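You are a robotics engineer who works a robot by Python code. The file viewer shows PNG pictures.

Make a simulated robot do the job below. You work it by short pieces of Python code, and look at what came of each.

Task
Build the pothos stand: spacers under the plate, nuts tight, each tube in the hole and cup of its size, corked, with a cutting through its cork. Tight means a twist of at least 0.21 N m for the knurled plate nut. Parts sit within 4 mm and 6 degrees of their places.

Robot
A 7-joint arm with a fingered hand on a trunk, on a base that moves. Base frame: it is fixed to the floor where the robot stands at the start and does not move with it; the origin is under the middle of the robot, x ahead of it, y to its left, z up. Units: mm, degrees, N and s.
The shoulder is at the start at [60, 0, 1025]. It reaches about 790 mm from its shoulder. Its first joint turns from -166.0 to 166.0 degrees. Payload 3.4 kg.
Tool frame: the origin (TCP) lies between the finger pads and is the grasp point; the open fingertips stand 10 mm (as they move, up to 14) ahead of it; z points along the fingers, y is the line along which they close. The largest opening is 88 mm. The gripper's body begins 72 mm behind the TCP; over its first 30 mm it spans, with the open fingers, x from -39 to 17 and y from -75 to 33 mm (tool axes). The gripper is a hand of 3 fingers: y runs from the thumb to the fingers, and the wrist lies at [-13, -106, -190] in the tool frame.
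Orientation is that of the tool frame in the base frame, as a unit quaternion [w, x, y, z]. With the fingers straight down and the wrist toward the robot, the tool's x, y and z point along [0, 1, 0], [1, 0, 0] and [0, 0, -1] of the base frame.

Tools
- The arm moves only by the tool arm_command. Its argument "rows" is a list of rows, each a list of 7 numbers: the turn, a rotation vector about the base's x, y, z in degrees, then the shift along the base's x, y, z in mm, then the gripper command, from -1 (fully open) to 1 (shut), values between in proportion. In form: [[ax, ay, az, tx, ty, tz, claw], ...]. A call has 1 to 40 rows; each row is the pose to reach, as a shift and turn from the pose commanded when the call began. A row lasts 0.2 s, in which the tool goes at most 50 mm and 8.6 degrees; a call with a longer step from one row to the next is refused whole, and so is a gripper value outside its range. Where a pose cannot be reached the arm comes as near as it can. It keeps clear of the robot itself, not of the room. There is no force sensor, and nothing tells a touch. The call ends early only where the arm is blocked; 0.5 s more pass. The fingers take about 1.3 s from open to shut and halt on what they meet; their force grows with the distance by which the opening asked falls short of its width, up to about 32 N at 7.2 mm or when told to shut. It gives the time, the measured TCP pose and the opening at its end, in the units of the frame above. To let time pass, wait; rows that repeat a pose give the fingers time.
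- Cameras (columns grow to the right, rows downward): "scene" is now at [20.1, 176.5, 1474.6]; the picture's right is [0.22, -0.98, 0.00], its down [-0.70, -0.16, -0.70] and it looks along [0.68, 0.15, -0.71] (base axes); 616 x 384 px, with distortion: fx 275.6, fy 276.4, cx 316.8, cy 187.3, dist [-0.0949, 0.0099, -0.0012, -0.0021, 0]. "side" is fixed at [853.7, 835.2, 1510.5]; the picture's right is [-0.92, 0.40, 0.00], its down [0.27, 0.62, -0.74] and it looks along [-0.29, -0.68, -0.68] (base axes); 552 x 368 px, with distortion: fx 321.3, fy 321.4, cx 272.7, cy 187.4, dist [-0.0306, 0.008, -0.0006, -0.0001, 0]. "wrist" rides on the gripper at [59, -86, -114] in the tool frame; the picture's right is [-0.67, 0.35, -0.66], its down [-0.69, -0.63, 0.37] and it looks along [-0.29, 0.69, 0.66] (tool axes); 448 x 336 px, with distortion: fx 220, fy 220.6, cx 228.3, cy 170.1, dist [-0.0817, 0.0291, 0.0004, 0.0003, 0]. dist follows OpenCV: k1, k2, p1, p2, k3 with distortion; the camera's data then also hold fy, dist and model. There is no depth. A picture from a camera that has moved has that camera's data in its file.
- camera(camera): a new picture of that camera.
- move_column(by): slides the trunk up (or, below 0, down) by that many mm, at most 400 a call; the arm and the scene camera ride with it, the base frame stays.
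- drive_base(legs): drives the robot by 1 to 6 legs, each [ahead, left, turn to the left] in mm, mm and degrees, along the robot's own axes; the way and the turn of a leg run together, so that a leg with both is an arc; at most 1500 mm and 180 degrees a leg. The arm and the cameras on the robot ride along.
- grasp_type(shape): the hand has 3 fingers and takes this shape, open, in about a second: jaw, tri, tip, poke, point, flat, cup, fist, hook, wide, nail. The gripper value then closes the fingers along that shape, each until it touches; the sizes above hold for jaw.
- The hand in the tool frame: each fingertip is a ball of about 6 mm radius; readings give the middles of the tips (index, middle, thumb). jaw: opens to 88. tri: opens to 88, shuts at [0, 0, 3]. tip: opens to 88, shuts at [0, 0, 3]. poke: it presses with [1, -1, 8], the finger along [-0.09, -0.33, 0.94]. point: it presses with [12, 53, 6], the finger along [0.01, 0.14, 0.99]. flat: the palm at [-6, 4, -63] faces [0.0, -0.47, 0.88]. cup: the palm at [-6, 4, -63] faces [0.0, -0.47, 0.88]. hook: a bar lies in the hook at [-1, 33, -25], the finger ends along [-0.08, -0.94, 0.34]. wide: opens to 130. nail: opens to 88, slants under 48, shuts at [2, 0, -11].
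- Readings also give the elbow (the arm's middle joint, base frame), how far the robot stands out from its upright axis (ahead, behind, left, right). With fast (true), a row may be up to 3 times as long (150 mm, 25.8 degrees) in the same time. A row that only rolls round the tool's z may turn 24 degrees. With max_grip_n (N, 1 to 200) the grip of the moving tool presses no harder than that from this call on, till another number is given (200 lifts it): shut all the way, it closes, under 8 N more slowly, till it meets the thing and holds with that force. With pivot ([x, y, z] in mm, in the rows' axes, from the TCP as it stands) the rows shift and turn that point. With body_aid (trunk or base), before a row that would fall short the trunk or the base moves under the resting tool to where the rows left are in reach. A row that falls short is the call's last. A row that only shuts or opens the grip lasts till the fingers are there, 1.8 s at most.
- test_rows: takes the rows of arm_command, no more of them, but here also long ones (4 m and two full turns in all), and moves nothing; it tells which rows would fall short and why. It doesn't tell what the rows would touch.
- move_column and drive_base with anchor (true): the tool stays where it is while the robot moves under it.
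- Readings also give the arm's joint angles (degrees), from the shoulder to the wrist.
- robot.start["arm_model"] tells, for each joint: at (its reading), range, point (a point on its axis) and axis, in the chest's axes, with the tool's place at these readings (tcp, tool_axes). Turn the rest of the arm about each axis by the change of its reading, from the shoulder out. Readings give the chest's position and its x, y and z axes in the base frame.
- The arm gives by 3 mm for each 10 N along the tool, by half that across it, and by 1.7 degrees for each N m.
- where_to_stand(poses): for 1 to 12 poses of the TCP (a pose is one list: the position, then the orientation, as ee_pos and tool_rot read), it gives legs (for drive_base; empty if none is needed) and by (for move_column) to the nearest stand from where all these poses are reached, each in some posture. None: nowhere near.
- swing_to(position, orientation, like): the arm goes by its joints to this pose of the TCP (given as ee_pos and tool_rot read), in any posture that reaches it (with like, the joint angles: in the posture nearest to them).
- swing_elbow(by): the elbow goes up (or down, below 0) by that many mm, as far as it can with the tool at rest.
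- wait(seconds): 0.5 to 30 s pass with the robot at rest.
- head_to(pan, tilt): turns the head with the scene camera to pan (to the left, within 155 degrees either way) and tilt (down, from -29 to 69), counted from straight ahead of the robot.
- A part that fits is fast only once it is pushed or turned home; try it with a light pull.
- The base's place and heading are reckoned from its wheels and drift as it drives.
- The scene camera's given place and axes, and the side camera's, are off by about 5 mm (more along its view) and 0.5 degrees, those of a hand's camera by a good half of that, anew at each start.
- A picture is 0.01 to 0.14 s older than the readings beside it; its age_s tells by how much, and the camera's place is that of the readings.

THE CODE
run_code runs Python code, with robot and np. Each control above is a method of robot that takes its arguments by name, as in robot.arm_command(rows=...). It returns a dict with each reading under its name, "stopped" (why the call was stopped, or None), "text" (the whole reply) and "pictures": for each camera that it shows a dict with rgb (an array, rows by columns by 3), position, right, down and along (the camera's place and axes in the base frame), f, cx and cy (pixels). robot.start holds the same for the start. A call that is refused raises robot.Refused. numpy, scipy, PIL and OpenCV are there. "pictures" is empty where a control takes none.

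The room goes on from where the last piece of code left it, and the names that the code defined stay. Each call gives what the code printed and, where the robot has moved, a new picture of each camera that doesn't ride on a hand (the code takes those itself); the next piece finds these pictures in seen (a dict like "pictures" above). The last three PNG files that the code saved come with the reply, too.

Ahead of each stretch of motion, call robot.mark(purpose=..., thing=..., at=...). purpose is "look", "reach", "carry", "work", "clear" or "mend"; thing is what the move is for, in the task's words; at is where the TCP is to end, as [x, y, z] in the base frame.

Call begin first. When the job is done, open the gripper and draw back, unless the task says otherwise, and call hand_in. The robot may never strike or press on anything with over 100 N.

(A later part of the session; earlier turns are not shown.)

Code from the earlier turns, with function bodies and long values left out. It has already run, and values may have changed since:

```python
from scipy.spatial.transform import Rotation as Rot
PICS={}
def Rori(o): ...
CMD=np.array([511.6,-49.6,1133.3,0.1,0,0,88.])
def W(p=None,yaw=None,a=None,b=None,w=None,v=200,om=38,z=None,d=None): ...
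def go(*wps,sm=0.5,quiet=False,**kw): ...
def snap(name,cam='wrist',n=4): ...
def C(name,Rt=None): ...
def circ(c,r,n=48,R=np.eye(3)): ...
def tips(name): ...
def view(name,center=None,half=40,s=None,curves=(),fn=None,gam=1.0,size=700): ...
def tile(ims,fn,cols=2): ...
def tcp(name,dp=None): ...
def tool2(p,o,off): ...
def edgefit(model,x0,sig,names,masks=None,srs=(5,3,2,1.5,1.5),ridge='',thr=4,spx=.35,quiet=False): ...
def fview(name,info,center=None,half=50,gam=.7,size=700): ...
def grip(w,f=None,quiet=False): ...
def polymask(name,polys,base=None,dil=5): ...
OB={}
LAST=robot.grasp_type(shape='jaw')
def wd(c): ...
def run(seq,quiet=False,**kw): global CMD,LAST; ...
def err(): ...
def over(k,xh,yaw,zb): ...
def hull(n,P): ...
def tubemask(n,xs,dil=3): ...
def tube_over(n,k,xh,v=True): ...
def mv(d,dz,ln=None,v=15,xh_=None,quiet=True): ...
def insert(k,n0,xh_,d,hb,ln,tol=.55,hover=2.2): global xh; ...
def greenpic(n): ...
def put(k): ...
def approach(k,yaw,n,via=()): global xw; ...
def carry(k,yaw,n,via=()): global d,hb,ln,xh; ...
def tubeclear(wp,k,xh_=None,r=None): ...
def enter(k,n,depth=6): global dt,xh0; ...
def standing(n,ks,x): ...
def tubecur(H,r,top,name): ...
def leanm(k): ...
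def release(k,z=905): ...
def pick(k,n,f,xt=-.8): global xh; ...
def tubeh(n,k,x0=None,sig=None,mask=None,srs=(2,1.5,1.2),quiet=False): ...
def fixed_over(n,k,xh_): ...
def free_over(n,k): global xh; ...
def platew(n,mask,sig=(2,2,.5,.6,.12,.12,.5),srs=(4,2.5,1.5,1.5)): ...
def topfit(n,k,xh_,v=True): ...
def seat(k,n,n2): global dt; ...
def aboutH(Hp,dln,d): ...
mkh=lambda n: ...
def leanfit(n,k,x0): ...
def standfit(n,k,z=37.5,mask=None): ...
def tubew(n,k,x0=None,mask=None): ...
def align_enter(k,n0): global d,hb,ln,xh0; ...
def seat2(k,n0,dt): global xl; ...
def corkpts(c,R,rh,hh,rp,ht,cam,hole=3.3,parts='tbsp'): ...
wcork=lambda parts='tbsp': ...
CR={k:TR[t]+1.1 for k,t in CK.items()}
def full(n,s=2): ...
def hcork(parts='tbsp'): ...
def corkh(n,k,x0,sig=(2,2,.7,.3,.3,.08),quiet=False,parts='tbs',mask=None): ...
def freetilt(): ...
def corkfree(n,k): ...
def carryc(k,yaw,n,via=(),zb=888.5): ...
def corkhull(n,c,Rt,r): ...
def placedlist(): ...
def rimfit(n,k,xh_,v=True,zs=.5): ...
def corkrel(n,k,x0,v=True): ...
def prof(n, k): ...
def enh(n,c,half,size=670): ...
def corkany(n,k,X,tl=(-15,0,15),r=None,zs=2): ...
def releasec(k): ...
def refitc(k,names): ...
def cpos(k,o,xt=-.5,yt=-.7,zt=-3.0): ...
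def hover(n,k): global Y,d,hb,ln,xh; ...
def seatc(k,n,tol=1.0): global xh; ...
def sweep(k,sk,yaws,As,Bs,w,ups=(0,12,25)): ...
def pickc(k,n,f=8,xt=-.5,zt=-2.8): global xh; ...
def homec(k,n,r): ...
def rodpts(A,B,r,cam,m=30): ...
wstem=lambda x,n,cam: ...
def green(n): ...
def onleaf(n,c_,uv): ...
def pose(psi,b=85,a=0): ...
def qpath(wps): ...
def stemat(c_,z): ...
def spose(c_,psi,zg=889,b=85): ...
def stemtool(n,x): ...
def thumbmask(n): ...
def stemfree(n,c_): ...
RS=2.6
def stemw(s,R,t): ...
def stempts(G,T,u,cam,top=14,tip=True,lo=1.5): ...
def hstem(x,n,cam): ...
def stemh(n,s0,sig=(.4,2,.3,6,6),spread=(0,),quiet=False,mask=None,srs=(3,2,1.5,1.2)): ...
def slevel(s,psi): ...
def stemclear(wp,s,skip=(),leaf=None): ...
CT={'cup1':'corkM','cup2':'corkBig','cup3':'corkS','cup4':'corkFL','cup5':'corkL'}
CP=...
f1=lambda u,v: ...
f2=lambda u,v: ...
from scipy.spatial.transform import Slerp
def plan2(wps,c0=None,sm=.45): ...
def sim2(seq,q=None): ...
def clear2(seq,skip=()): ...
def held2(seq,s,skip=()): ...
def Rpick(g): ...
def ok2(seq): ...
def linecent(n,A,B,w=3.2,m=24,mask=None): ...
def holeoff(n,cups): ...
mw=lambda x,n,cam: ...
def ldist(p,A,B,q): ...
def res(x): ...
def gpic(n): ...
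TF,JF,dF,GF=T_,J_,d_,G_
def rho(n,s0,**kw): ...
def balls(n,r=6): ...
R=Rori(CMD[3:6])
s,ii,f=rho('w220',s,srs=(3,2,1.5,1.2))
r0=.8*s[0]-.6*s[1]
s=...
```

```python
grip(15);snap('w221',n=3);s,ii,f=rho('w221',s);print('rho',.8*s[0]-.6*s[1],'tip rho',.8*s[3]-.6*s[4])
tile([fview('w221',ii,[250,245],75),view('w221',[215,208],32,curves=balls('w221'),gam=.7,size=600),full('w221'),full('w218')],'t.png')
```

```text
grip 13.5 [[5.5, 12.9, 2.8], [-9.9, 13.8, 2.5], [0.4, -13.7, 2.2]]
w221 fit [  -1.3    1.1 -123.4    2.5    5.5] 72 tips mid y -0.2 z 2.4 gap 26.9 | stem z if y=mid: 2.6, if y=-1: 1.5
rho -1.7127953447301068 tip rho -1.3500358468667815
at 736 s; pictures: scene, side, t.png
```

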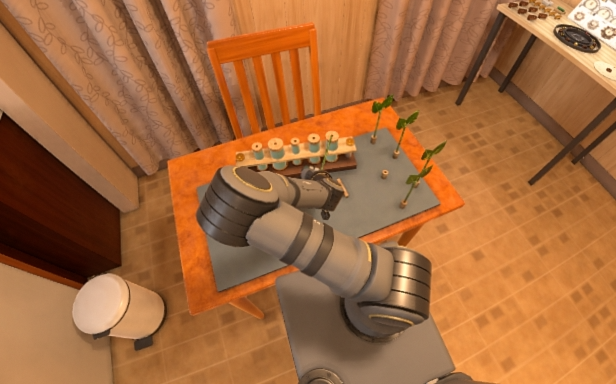

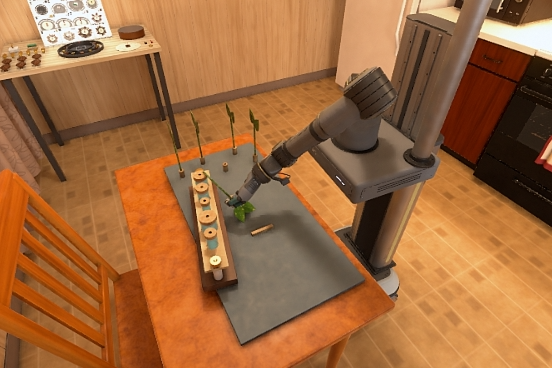

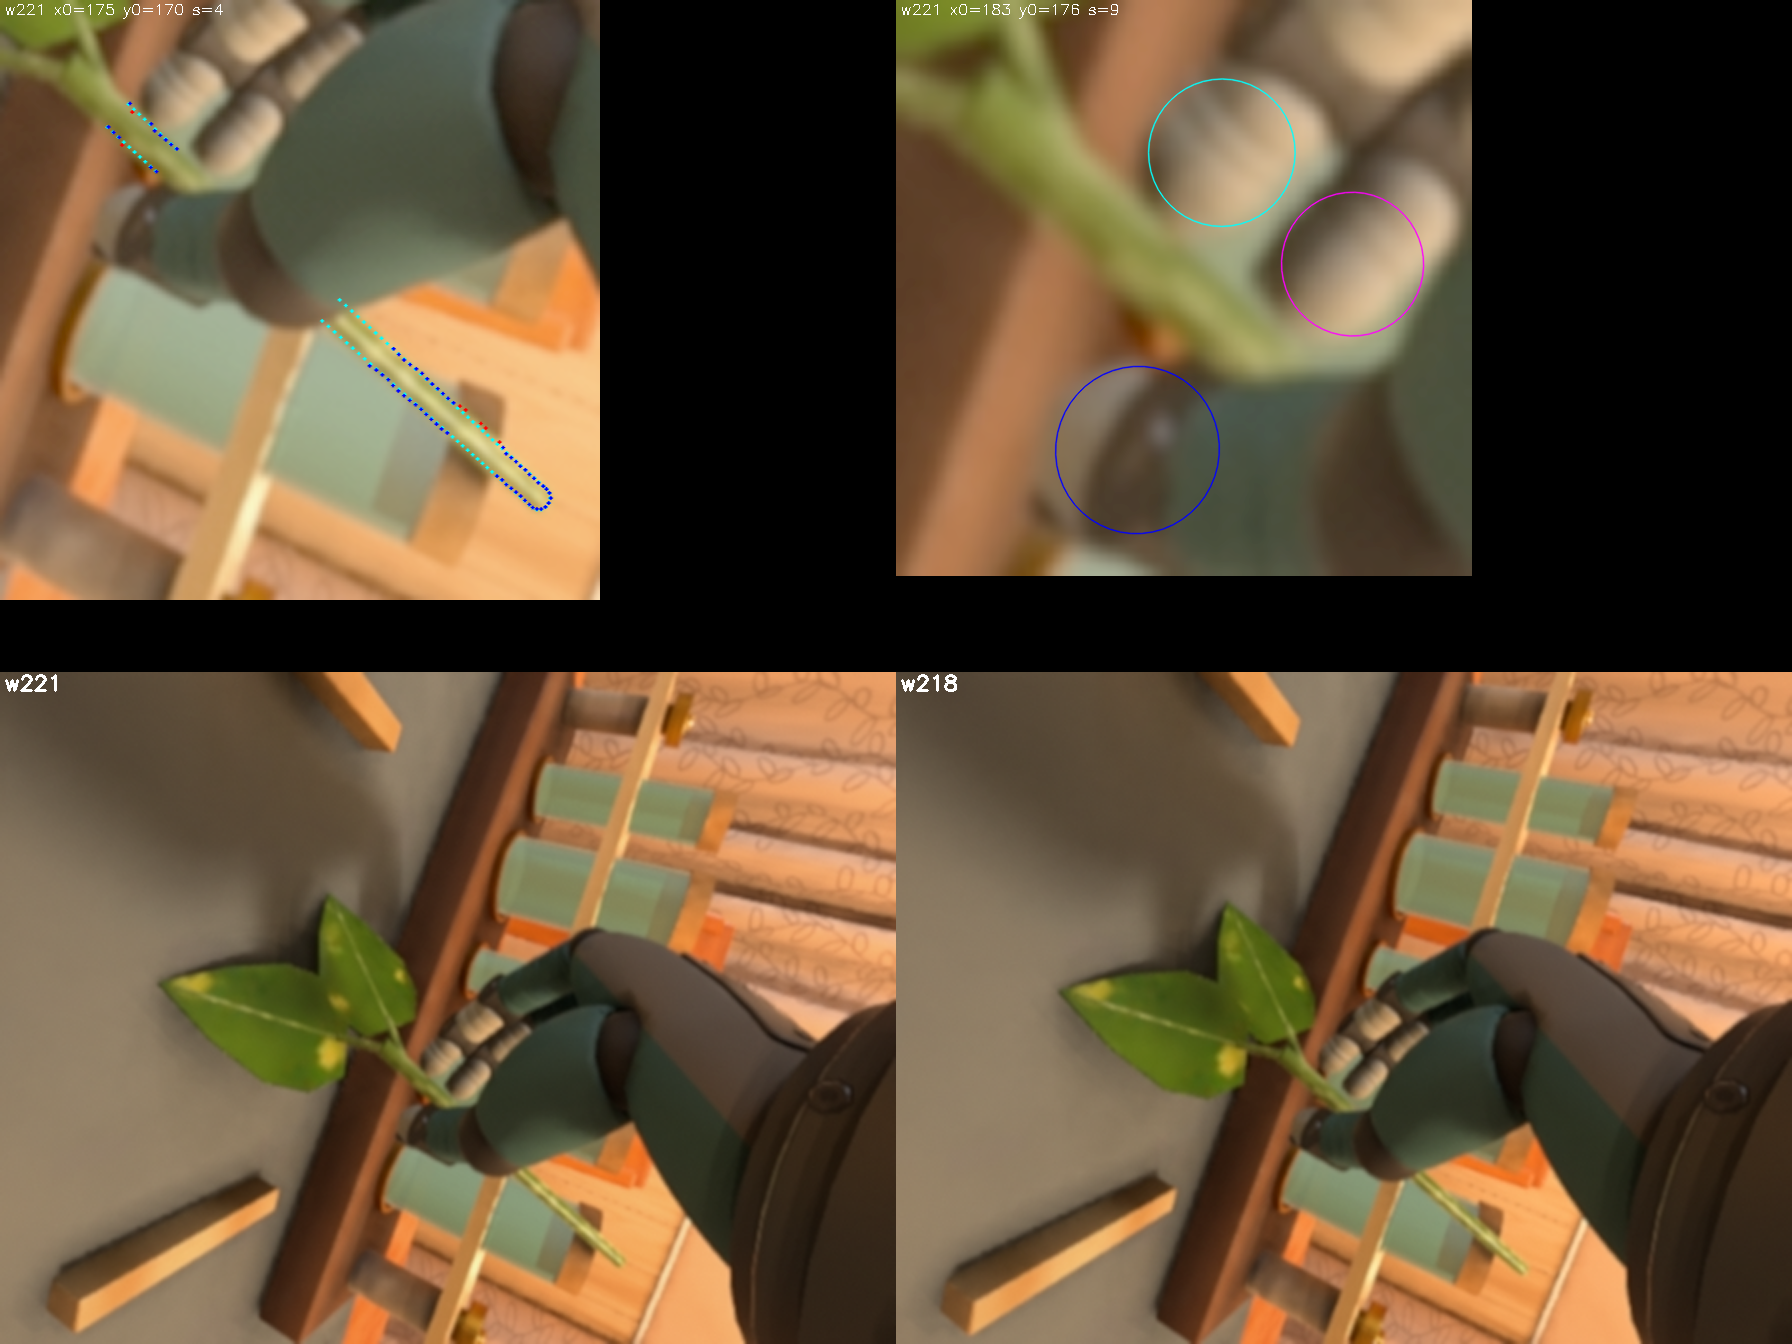

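```python
grip(2.5,4);snap('w222',n=3);s,ii,f=rho('w222',s);print('rho',.8*s[0]-.6*s[1],'tip rho',.8*s[3]-.6*s[4],LAST['clock'])
tile([fview('w222',ii,[250,245],75),view('w222',[215,208],32,curves=balls('w222'),gam=.7,size=600)],'t.png')
```

```text
grip 1.2 [[5.1, 7.5, 2.9], [-9.8, 7.3, 2.5], [0.0, -7.3, 3.3]]
w222 fit [  -1.9    1.2 -123.3   -2.3    5.7] 76 tips mid y 0.1 z 3.0 gap 14.7 | stem z if y=mid: 3.8, if y=-1: 2.4
rho -2.201295620117699 tip rho -5.295838346794438 736.7
at 737 s; pictures: scene, side, t.png
```

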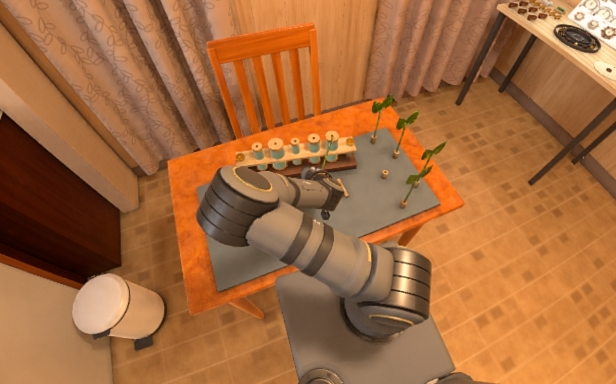

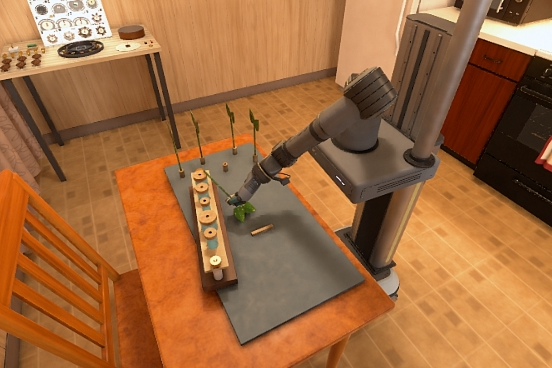

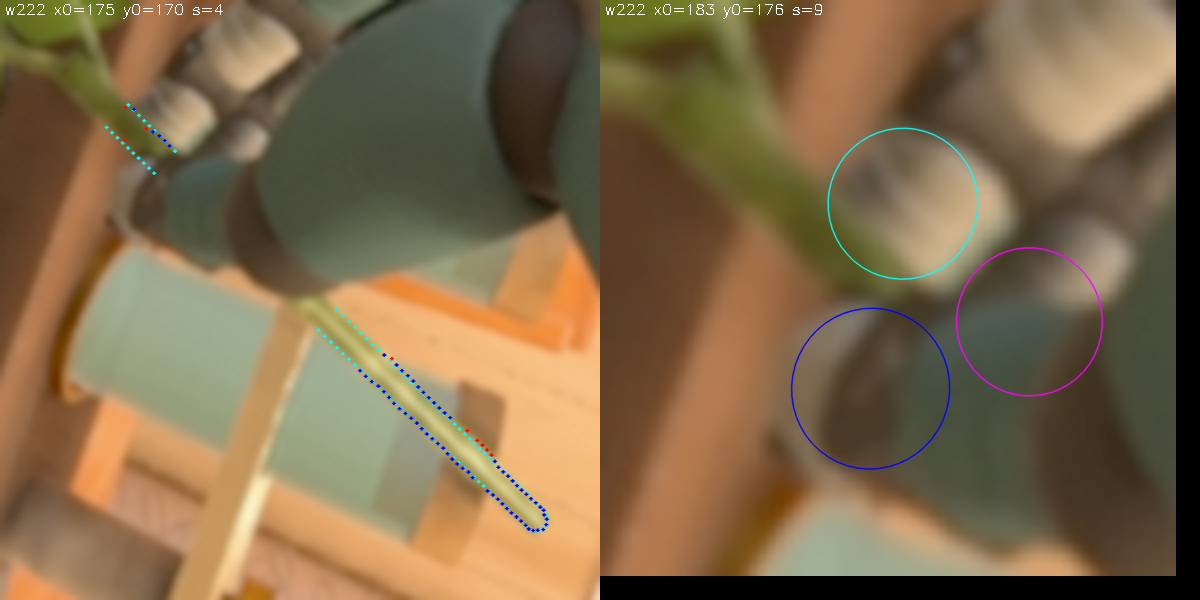

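```python
for q in('fs','fl'):OB.pop(q,None)
sh=s.copy();sh[:2]=[-.4,3.1];cup='cup5'
def hoverpose(s,cup,psi,h=9):
    o=slevel(s,psi);R=Rori(o);ct=tcp('w222')[0].T@(C('w222')['position']-tcp('w222')[1]);v=R@(ct-s[2:5]);return tool2(CP[cup]+v*h/v[2],o,s[2:5])-[.3,-.8,-1.5],o
R0=Rori(CMD[3:6]);p1=CMD[:3]+[-6,5,22];c1=np.r_[p1,CMD[3:]];q1=sim2(plan2([(p1,None,None,60,40)]))[0]
for psi in(20,30,40):
  ph,oh=hoverpose(sh,cup,psi);Rh=Rori(oh);sl=Slerp([0,1],Rot.from_matrix([R0,Rh]))
  for m1,m2 in(([715,175,930],[770,130,1025]),([730,190,950],[780,150,1035]),([705,170,915],[750,130,1010])):
    seq=plan2([(np.array(m1),sl(.3).as_matrix(),None,220,42),(np.array(m2),sl(.68).as_matrix(),None,220,42),(ph+[0,0,8],sl(.95).as_matrix(),None,200,42),(ph,Rh,None,100,42)],c0=c1)
    print(psi,m1,len(seq),sim2(seq,q1),clear2(seq),held2(seq[:-3],sh),round(min(wd(c) for c in seq)))
```

```text
20 [715, 175, 930] 22 (array([-17.,  31., -26., 137.,  12., -73.,  98.]), 32, np.float64(0.0), 6) ((37.3, 'corkFLin', 5), array([703., 166., 900.])) (-1.4, 'mat', array([683., 152., 848.])) 259
20 [730, 190, 950] 22 (array([-19.,  31., -28., 137.,  12., -73.,  99.]), 33, np.float64(0.0), 8) ((36.7, 'corkFLin', 5), array([705., 169., 895.])) (-0.6, 'mat', array([683., 152., 849.])) 266
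20 [705, 170, 915] 22 (array([-16.,  30., -25., 137.,  12., -73.,  98.]), 31, np.float64(0.0), 5) ((39.9, 'corkFLin', 5), array([701., 166., 902.])) (-2.0, 'mat', array([682., 151., 848.])) 253
30 [715, 175, 930] 21 (array([-10.,  32., -27., 136.,  -7., -76., 104.]), 38, np.float64(0.0), 7) ((37.1, 'corkFLin', 5), array([704., 167., 903.])) (-1.0, 'mat', array([683., 152., 848.])) 264
30 [730, 190, 950] 21 (array([-11.,  32., -28., 136.,  -6., -76., 105.]), 38, np.float64(0.0), 8) ((36.3, 'corkFLin', 5), array([706., 171., 898.])) (-0.2, 'mat', array([683., 152., 849.])) 267
30 [705, 170, 915] 21 (array([ -9.,  31., -26., 136.,  -7., -76., 104.]), 36, np.float64(0.0), 6) ((39.6, 'corkFLin', 5), array([702., 167., 906.])) (-1.7, 'mat', array([682., 151., 848.])) 259
40 [715, 175, 930] 21 (array([ -3.,  34., -28., 132., -23., -79., 109.]), 42, np.float64(0.0), 8) ((36.9, 'corkFLin', 5), array([704., 167., 903.])) (-1.1, 'mat', array([683., 152., 848.])) 267
40 [730, 190, 950] 21 (array([ -3.,  34., -28., 132., -23., -79., 110.]), 42, np.float64(0.0), 8) ((36.2, 'corkFLin', 5), array([706., 171., 898.])) (-0.2, 'mat', array([683., 152., 849.])) 268
40 [705, 170, 915] 21 (array([ -3.,  34., -28., 132., -23., -79., 109.]), 40, np.float64(0.0), 7) ((37.5, 'c1l', 14), array([ 753.,   78., 1028.])) (-1.7, 'mat', array([682., 151., 848.])) 264
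at 737 s; pictures: none, as the robot has not moved
```

```python
ph,oh=hoverpose(sh,cup,35);Rh=Rori(oh);sl=Slerp([0,1],Rot.from_matrix([R0,Rh]))
seq=plan2([(np.array([730,190,950]),sl(.3).as_matrix(),None,220,42),(np.array([780,150,1035]),sl(.68).as_matrix(),None,220,42),(ph+[0,0,8],sl(.95).as_matrix(),None,200,42),(ph,Rh,None,100,42)],c0=c1)
robot.mark(purpose='carry',thing='cutting',at=[763.,80.,917.])
go(W(p1,v=60),sm=.25);print(LAST['fingertips'],LAST['clock']);snap('w223',n=2);s,ii,f=rho('w223',s);r1=.8*s[0]-.6*s[1];print('rho',r1,'tip rho',.8*s[3]-.6*s[4])
tile([fview('w223',ii,[250,245],75),view('w223',[215,208],32,curves=balls('w223'),gam=.7,size=600)],'t.png')
```

```text
pos [680.6 149.5 842.8] err [-0.74 -1.03 -1.99] ori [ 42.66   4.83 -47.23] w 3.2 q [-62.4, 54.4, -51.4, 138.5, -5.3, -44.0, -13.3] stop None
[[4.7, 7.3, 3.5], [-9.4, 6.7, 4.1], [0.6, -9.1, 2.5]] 738.1
w223 fit [  -1.8    1.3 -123.3   -2.     4.9] 84 tips mid y -1.0 z 3.1 gap 16.2 | stem z if y=mid: 2.4, if y=-1: 2.4
rho -2.213209235124699 tip rho -4.486891190294932
at 738 s; pictures: scene, side, t.png
```

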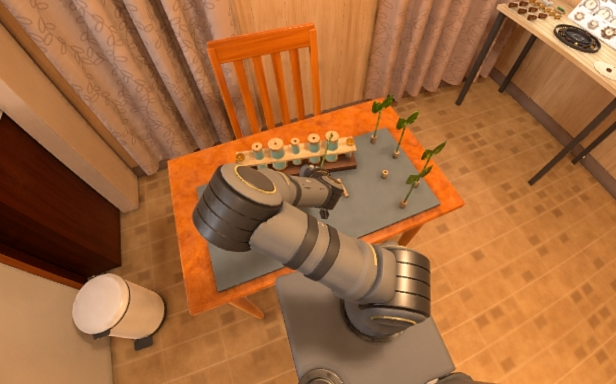

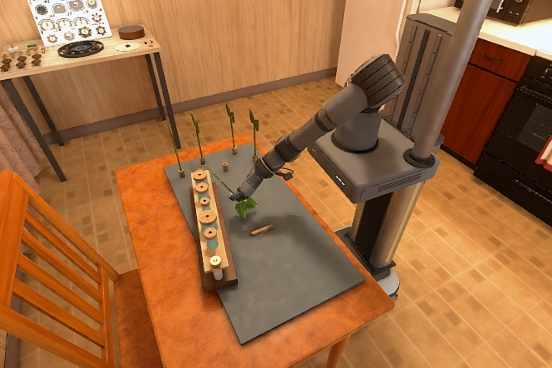

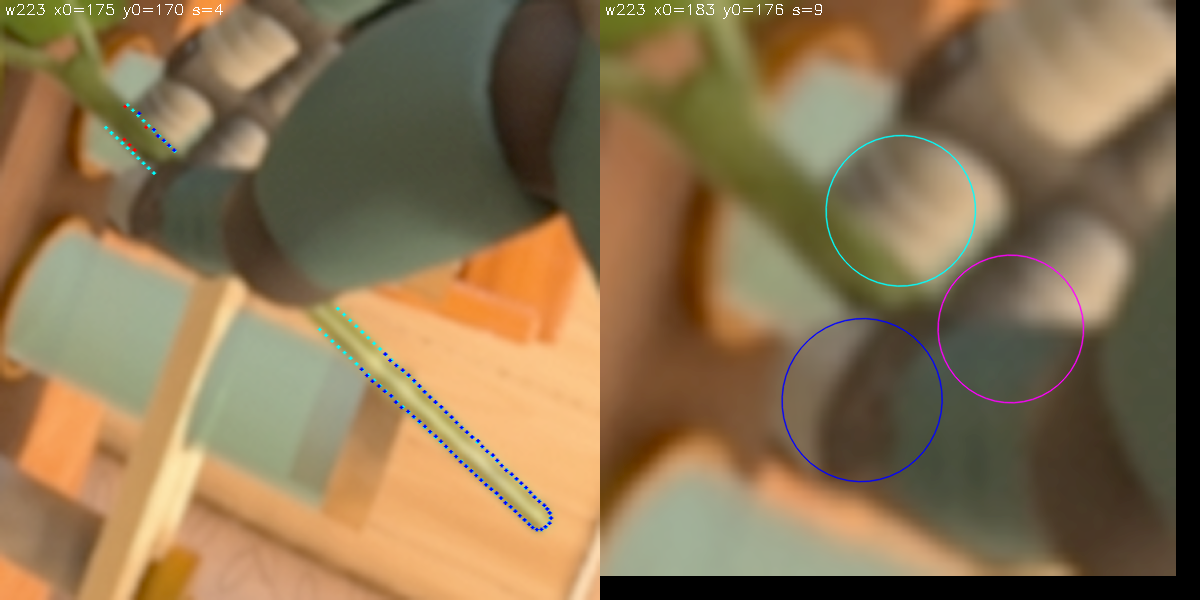

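```python
sh=s.copy();sh[:2]=[-.8,2.6];ph,oh=hoverpose(sh,cup,35);Rh=Rori(oh);sl=Slerp([0,1],Rot.from_matrix([R0,Rh]))
seq=plan2([(np.array([730,190,950]),sl(.3).as_matrix(),None,220,42),(np.array([780,150,1035]),sl(.68).as_matrix(),None,220,42),(ph+[0,0,8],sl(.95).as_matrix(),None,200,42),(ph,Rh,None,100,42)])
if ok2(seq):
    run(seq);print(LAST['fingertips'],LAST['clock']);snap('w224',n=3);snap('sd224','side',n=4);snap('sc224','scene',n=4)
    s,ii,f=rho('w224',s);print('rho',.8*s[0]-.6*s[1],'tip rho',.8*s[3]-.6*s[4]);G,Tw,u=stemw(s,*tcp('w224'));cv=[np.linspace(G,Tw,10),circ(CP[cup],3.65)]
    tile([fview('w224',ii,[260,255],75),view('w224',Tw,half=30),view('sd224',Tw+[0,0,15],half=24,curves=cv),view('sc224',Tw+[0,0,15],half=24,curves=cv)],'t.png')
```

```text
pos [ 754.    79.1 1025.7] err [ 0.29  0.25 -1.9 ] ori [-54.92  -0.58  89.14] w 1.8 q [-6.7, 33.5, -27.2, 133.6, -14.7, -77.9, 107.2] stop None
[[5.4, 6.9, 4.3], [-9.4, 6.7, 4.1], [-0.4, -9.6, 3.2]] 742.8
w224 fit [  -1.3    2.2 -123.3   -1.4    5.5] 72 tips mid y -1.4 z 3.7 gap 16.4 | stem z if y=mid: 2.1, if y=-1: 2.7
rho -2.3995094345206947 tip rho -4.436383455994727
at 743 s; pictures: scene, side, t.png
```

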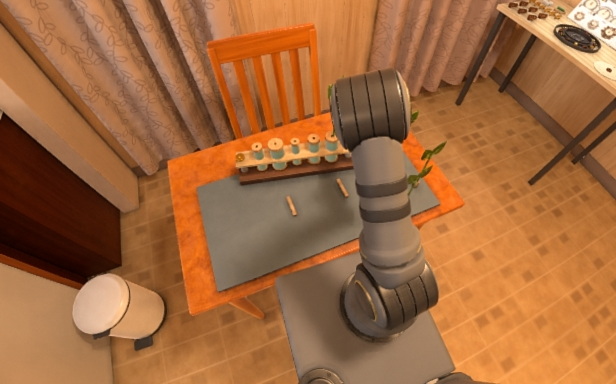

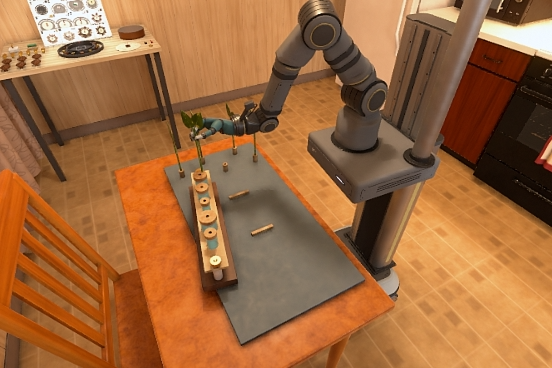

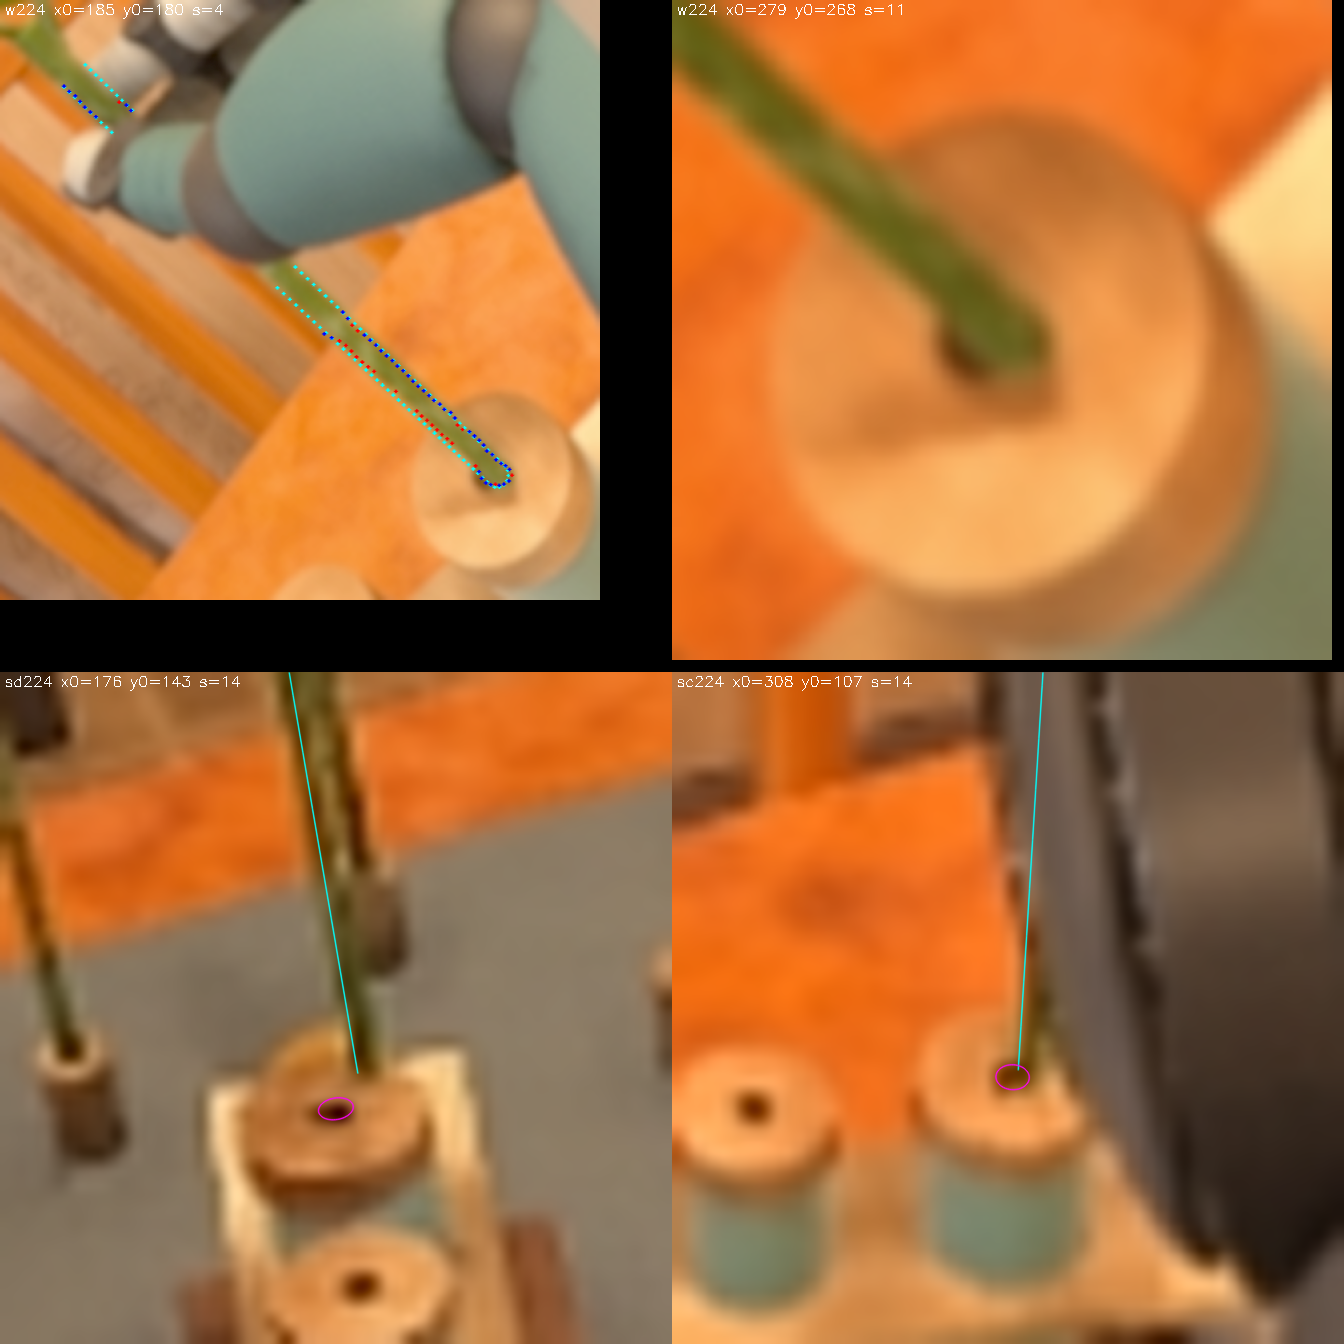

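```python
def holefit(n,cup,G,Tw,u):
    k_=CT[cup];mk_=polymask(n,[hull(n,np.vstack([circ(Tw,RS+.3),circ(Tw+u*70,RS+.3)]))],base=thumbmask(n),dil=3);best=None
    for dx,dy in((0,0),(2,0),(-2,0),(0,2),(0,-2)):
        x,ii=edgefit(wcork('tb'),[*(CP[cup]+[dx,dy,0]),CR[k_],11,10,21,3.65],[2,2,.4,.2,.1,.01,.01,.05],[n],masks={n:mk_},srs=(3,1.5,1.2),thr=4,quiet=True);sc_=np.exp(-.5*(ii[n]['e']/.4)**2).sum()
        if best is None or sc_>best[0]:best=(sc_,x,ii)
    return best[1],best[2]
def aim(n,cup,s0,sig=(.5,1.5,.2,2,2),spread=(0,)):
    ng=gpic(n);s,_=stemh(ng,s0,sig=sig,spread=spread,quiet=True,mask=thumbmask(n));s,ii=stemh(n,s,sig=sig,quiet=True,srs=(1.5,1.2));G,Tw,u=stemw(s,*tcp(n));x,ih=holefit(n,cup,G,Tw,u)
    cam=C(n)['position'];v=(Tw-cam)/(cam[2]-Tw[2]);h=Tw[2]-x[2];dd=(x[:3]-(Tw+v*h))[:2]
    print(n,'stem',s.round(1),'hole',x[:4].round(1),'tip',Tw.round(1),'h %.1f'%h,'miss along ray',dd.round(2),'ray',v.round(2),'lean',np.degrees(u[:2]).round(1))
    tile([fview(n,ii,Tw,30),fview(n,ih,Tw,30)],'t.png');return s,x[:3],Tw,v,h,dd,u
s,Hh,Tw,v,h,dd,u=aim('w224',cup,s)
```

```text
w224 stem [  -1.2    2.8 -123.4   -1.6    4.2] hole [766.3  82.3 893.9  20.7] tip [755.9  80.5 902.3] h 8.4 miss along ray [3.72 2.03] ray [ 0.79 -0.02 -1.  ] lean [-0.   0.5]
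at 743 s; pictures: t.png
```

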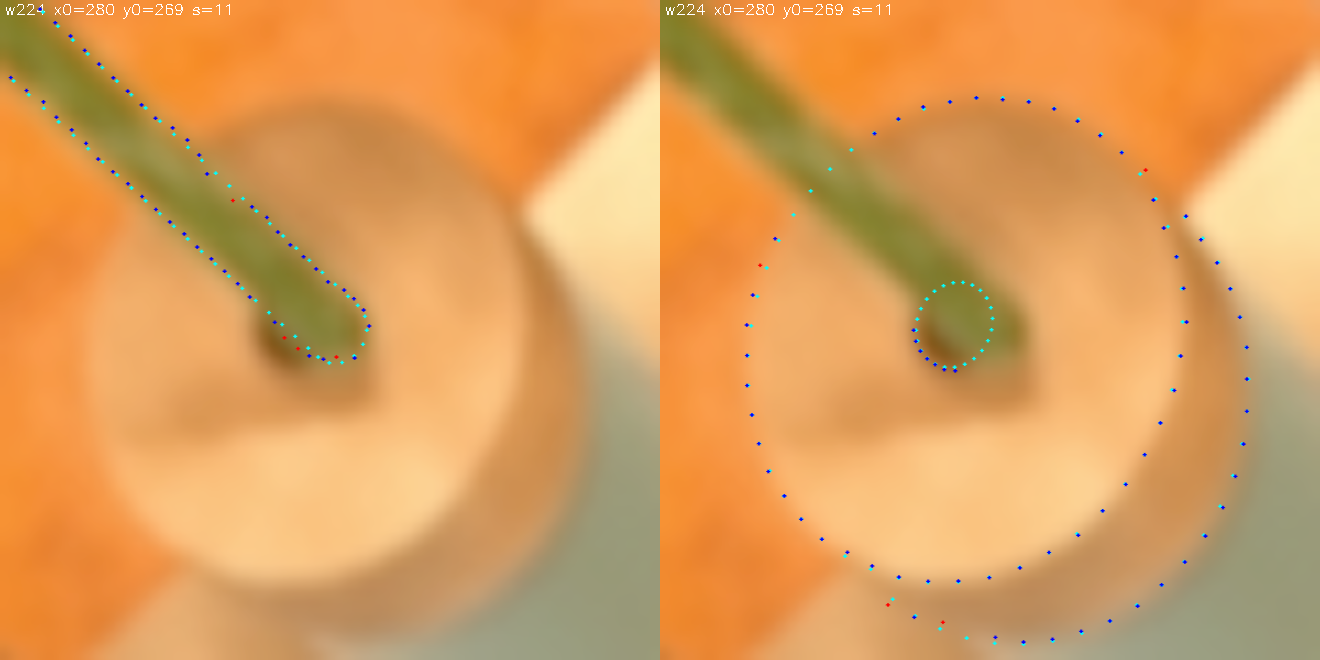

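```python
go(W(d=np.r_[dd,0]+v*3.6,v=14),sm=.2);snap('w225',n=3);snap('sd225','side',n=4);s,Hh,Tw,v,h,dd,u=aim('w225',cup,s)
tile([view('sd225',CP[cup]+[0,0,10],half=14),view('w225',Tw,half=20)],'t2.png')
```

```text
pos [ 759.6   79.3 1022.3] err [-0.69 -1.5  -1.7 ] ori [-55.02  -0.68  89.19] w 1.8 q [-6.6, 34.6, -26.7, 132.2, -14.0, -77.5, 107.1] stop None
w225 stem [  -1.1    3.  -123.4   -1.9    3.8] hole [766.3  82.  893.9  20.7] tip [761.6  80.8 899.5] h 5.6 miss along ray [0.21 1.45] ray [ 0.79 -0.03 -1.  ] lean [0.2 0.5]
at 744 s; pictures: scene, side, t.png, t2.png
```

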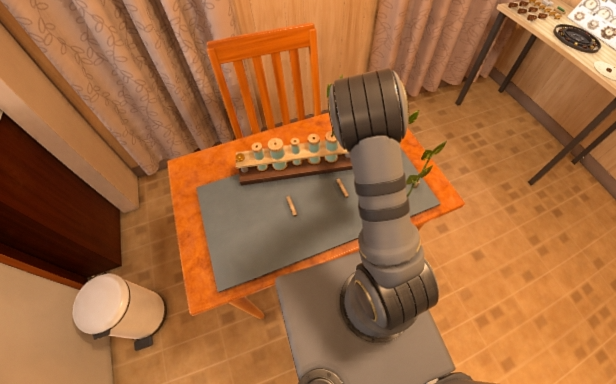

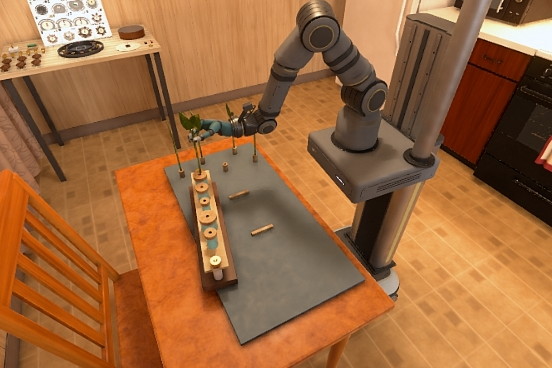

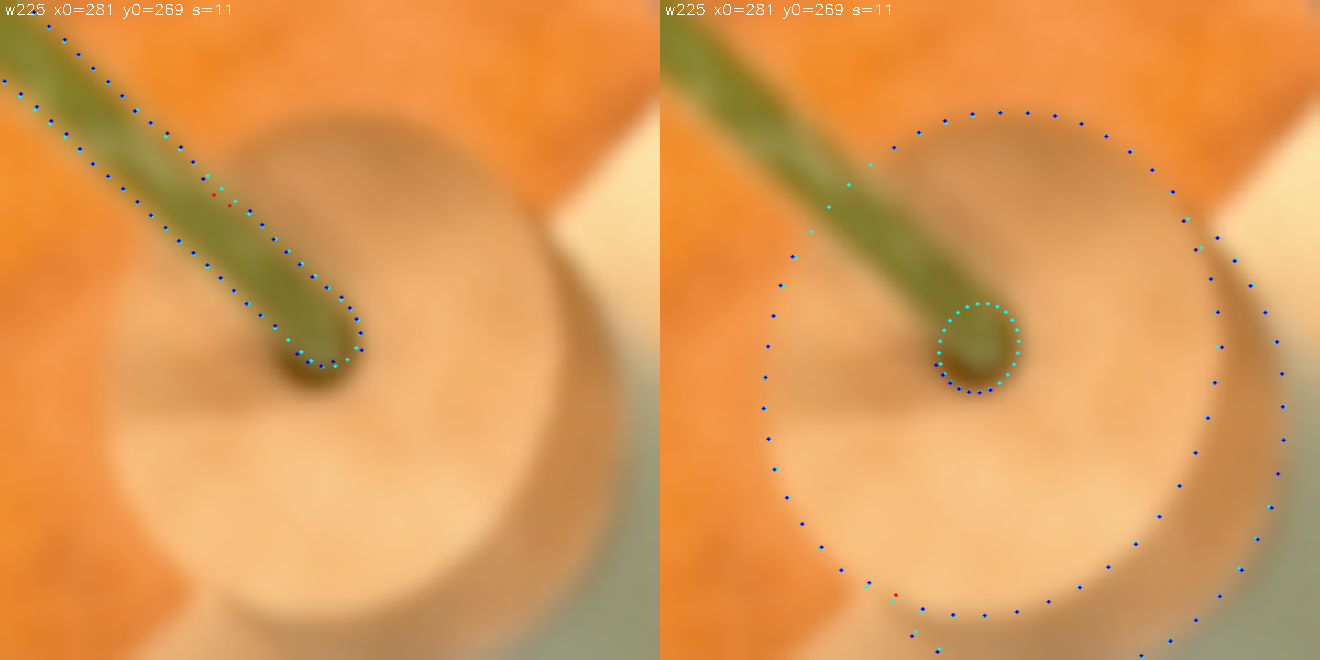

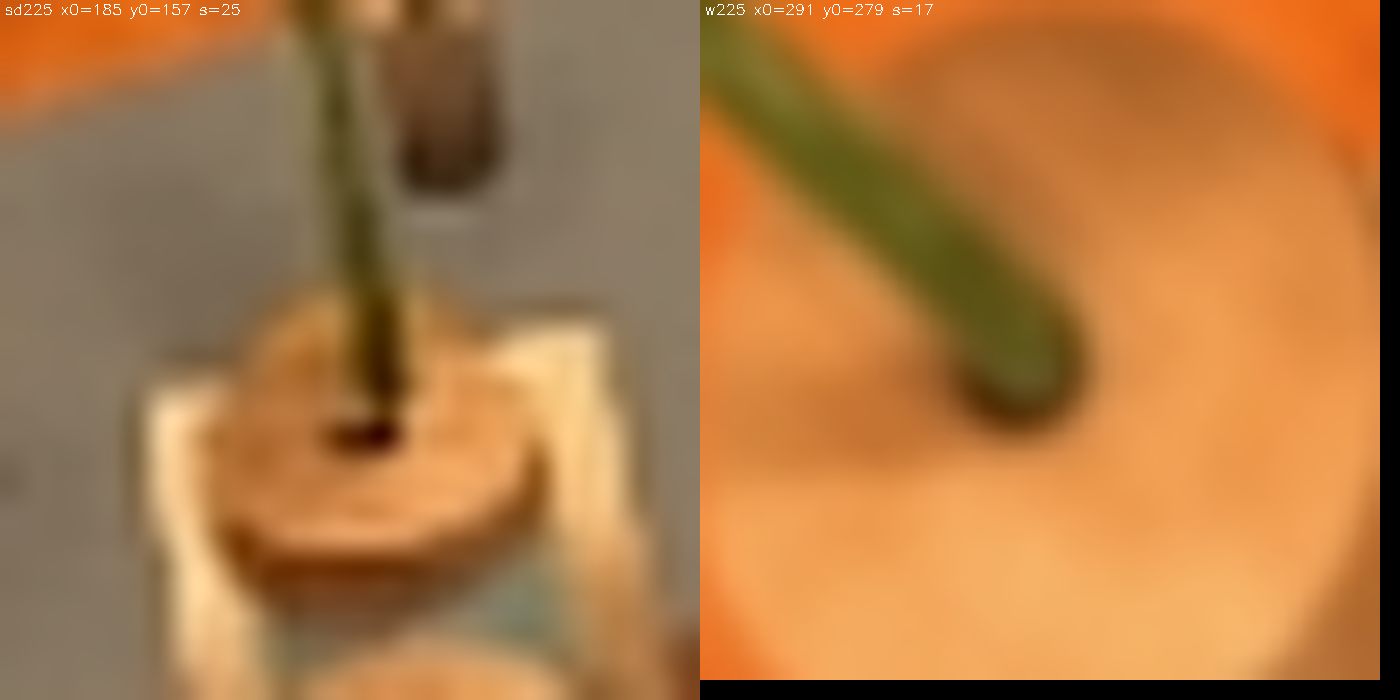

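```python
robot.mark(purpose='work',thing='cutting',at=[float(CMD[0]+4),float(CMD[1]),918.])
go(W(d=[-.1,1.0,0],v=8),W(d=v*5.3,v=10),W(d=[0,0,-3],v=10),sm=.2);print(LAST['fingertips']);snap('w226',n=3);snap('sd226','side',n=4)
G,Tw,u=stemw(s,*tcp('w226'));print(G,Tw)
tile([view('w226',Tw,half=24,curves=[np.linspace(G,Tw,20)]),view('w226',Tw,half=24),view('sd226',CP[cup]+[0,0,10],half=14),view('w226',[250,245],75,curves=[np.linspace(G,Tw,20)])],'t.png')
```

```text
pos [ 762.8   79.4 1013.9] err [-1.59 -2.26 -1.8 ] ori [-55.02  -0.63  89.04] w 1.8 q [-6.2, 36.9, -25.8, 130.8, -13.0, -78.3, 107.0] stop None
[[5.4, 6.9, 4.3], [-9.4, 6.7, 4.1], [-0.4, -9.6, 3.2]]
[ 765.22   82.33 1014.17] [764.66  81.09 890.78]
at 746 s; pictures: scene, side, t.png
```

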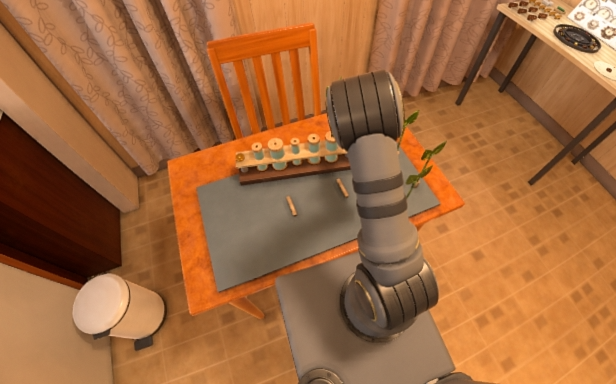

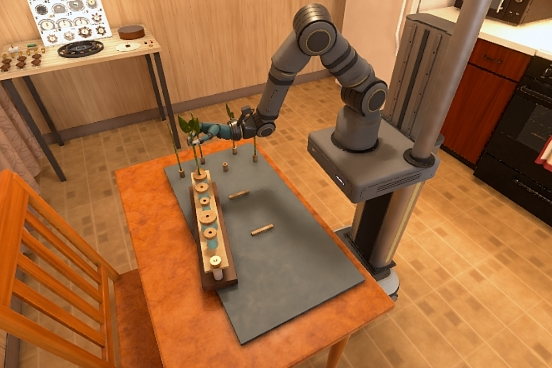

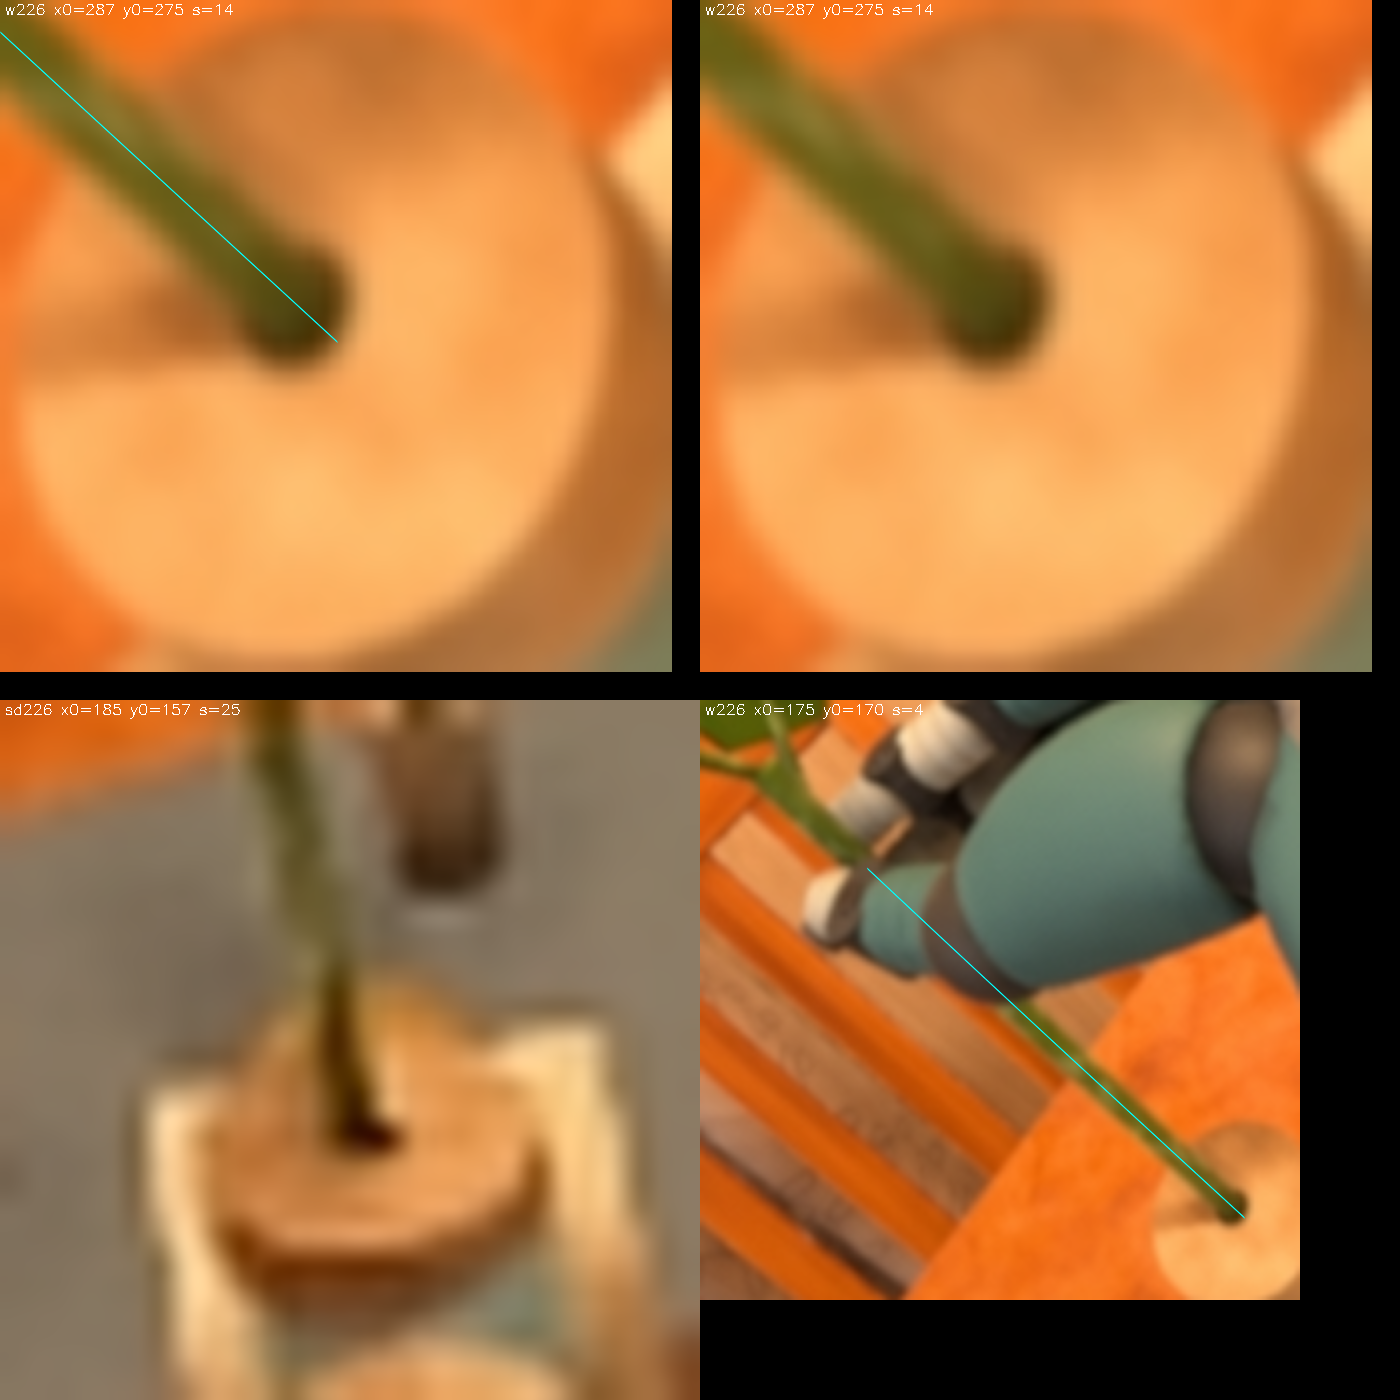

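```python
w_=aboutH(np.r_[CP[cup][:2],890],[-.9,-.7],[-.2,0,-18]);w_.update(v=30,om=5)
go(w_,W(z=950,v=60),sm=.3);print(LAST['fingertips']);snap('w227',n=3);snap('sd227','side',n=4)
G,Tw,u=stemw(s,*tcp('w227'));print(G,Tw,np.degrees(u[:2]));x,ih=holefit('w227',cup,G,Tw,u)
print(x[:4]);tile([view('w227',[250,245],75,curves=[np.linspace(G,Tw,20)]),view('sd227',CP[cup]+[0,0,10],half=30)],'t.png')
```

```text
pos [761.3  78.6 948.2] err [-0.92 -1.52 -1.8 ] ori [-55.03  -0.66  90.22] w 1.8 q [-3.0, 52.6, -21.5, 124.6, -8.1, -88.3, 107.0] stop None
[[5.4, 6.9, 4.3], [-9.4, 6.7, 4.1], [-0.4, -9.6, 3.2]]
[763.23  81.25 948.59] [764.74  81.46 825.2 ] [-0.7 -0.1]
[767.52  81.63 894.    20.65]
at 748 s; pictures: scene, side, t.png
```

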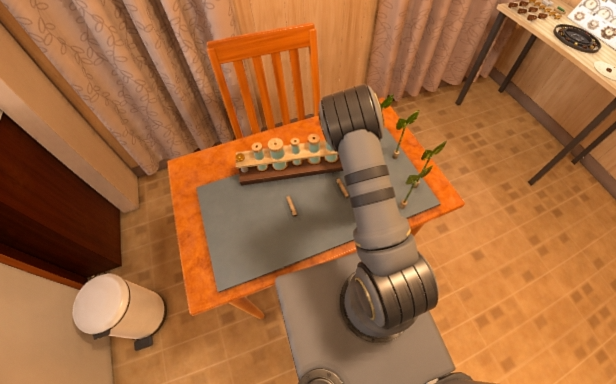

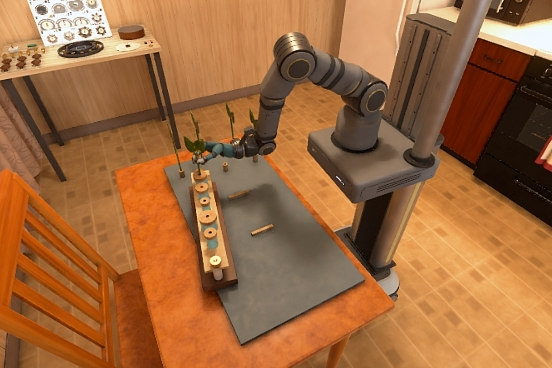

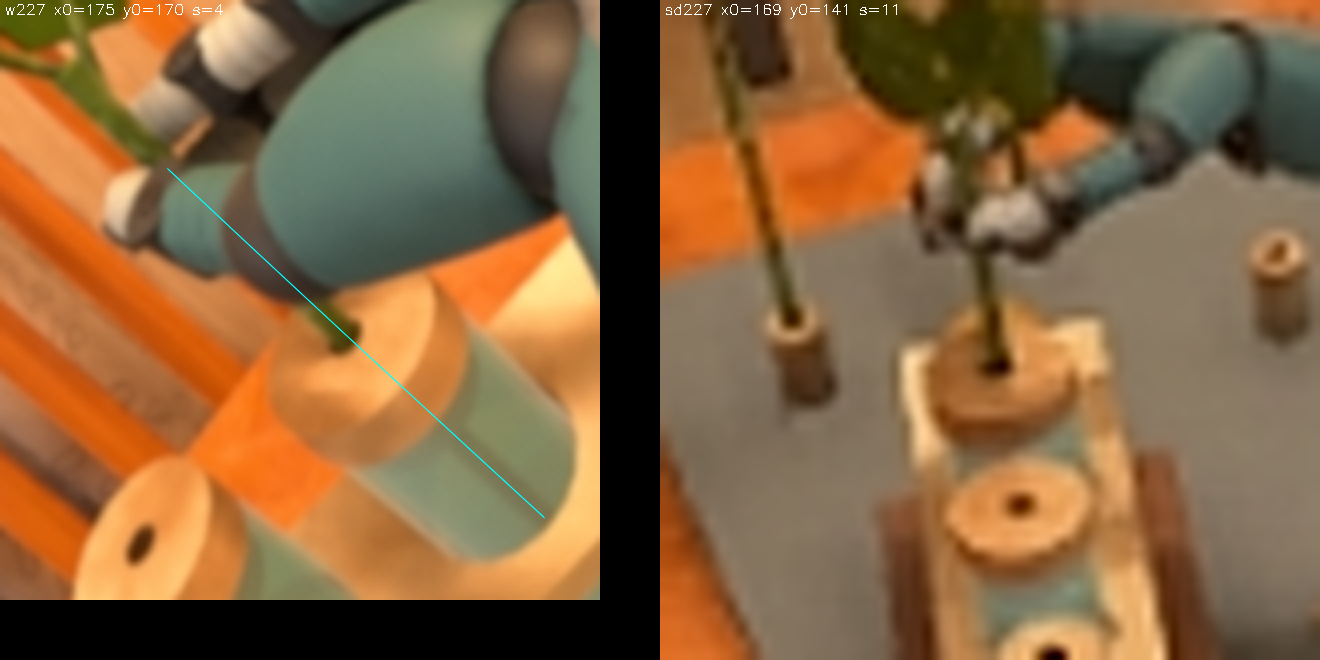

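```python
go(W([CMD[0]+.8,CMD[1]-.2,919.5],v=45),sm=.3);print(LAST['fingertips']);snap('w228',n=2)
robot.mark(purpose='clear',thing='cutting',at=[float(CMD[0]-45),float(CMD[1]-30),922.]);grip(22);snap('w229',n=3)
tile([full('w228'),full('w229')],'t.png')
```

```text
pos [762.8  80.2 917.5] err [-0.22  0.28 -2.  ] ori [-54.95  -0.54  90.09] w 1.7 q [-1.5, 59.2, -19.1, 120.5, -6.4, -90.5, 106.1] stop None
[[5.4, 6.9, 4.3], [-9.4, 6.7, 4.1], [-0.4, -9.6, 3.2]]
grip 19.5 [[5.1, 17.8, 4.1], [-9.2, 16.9, 3.8], [0.3, -16.7, 2.5]]
at 751 s; pictures: scene, side, t.png
```

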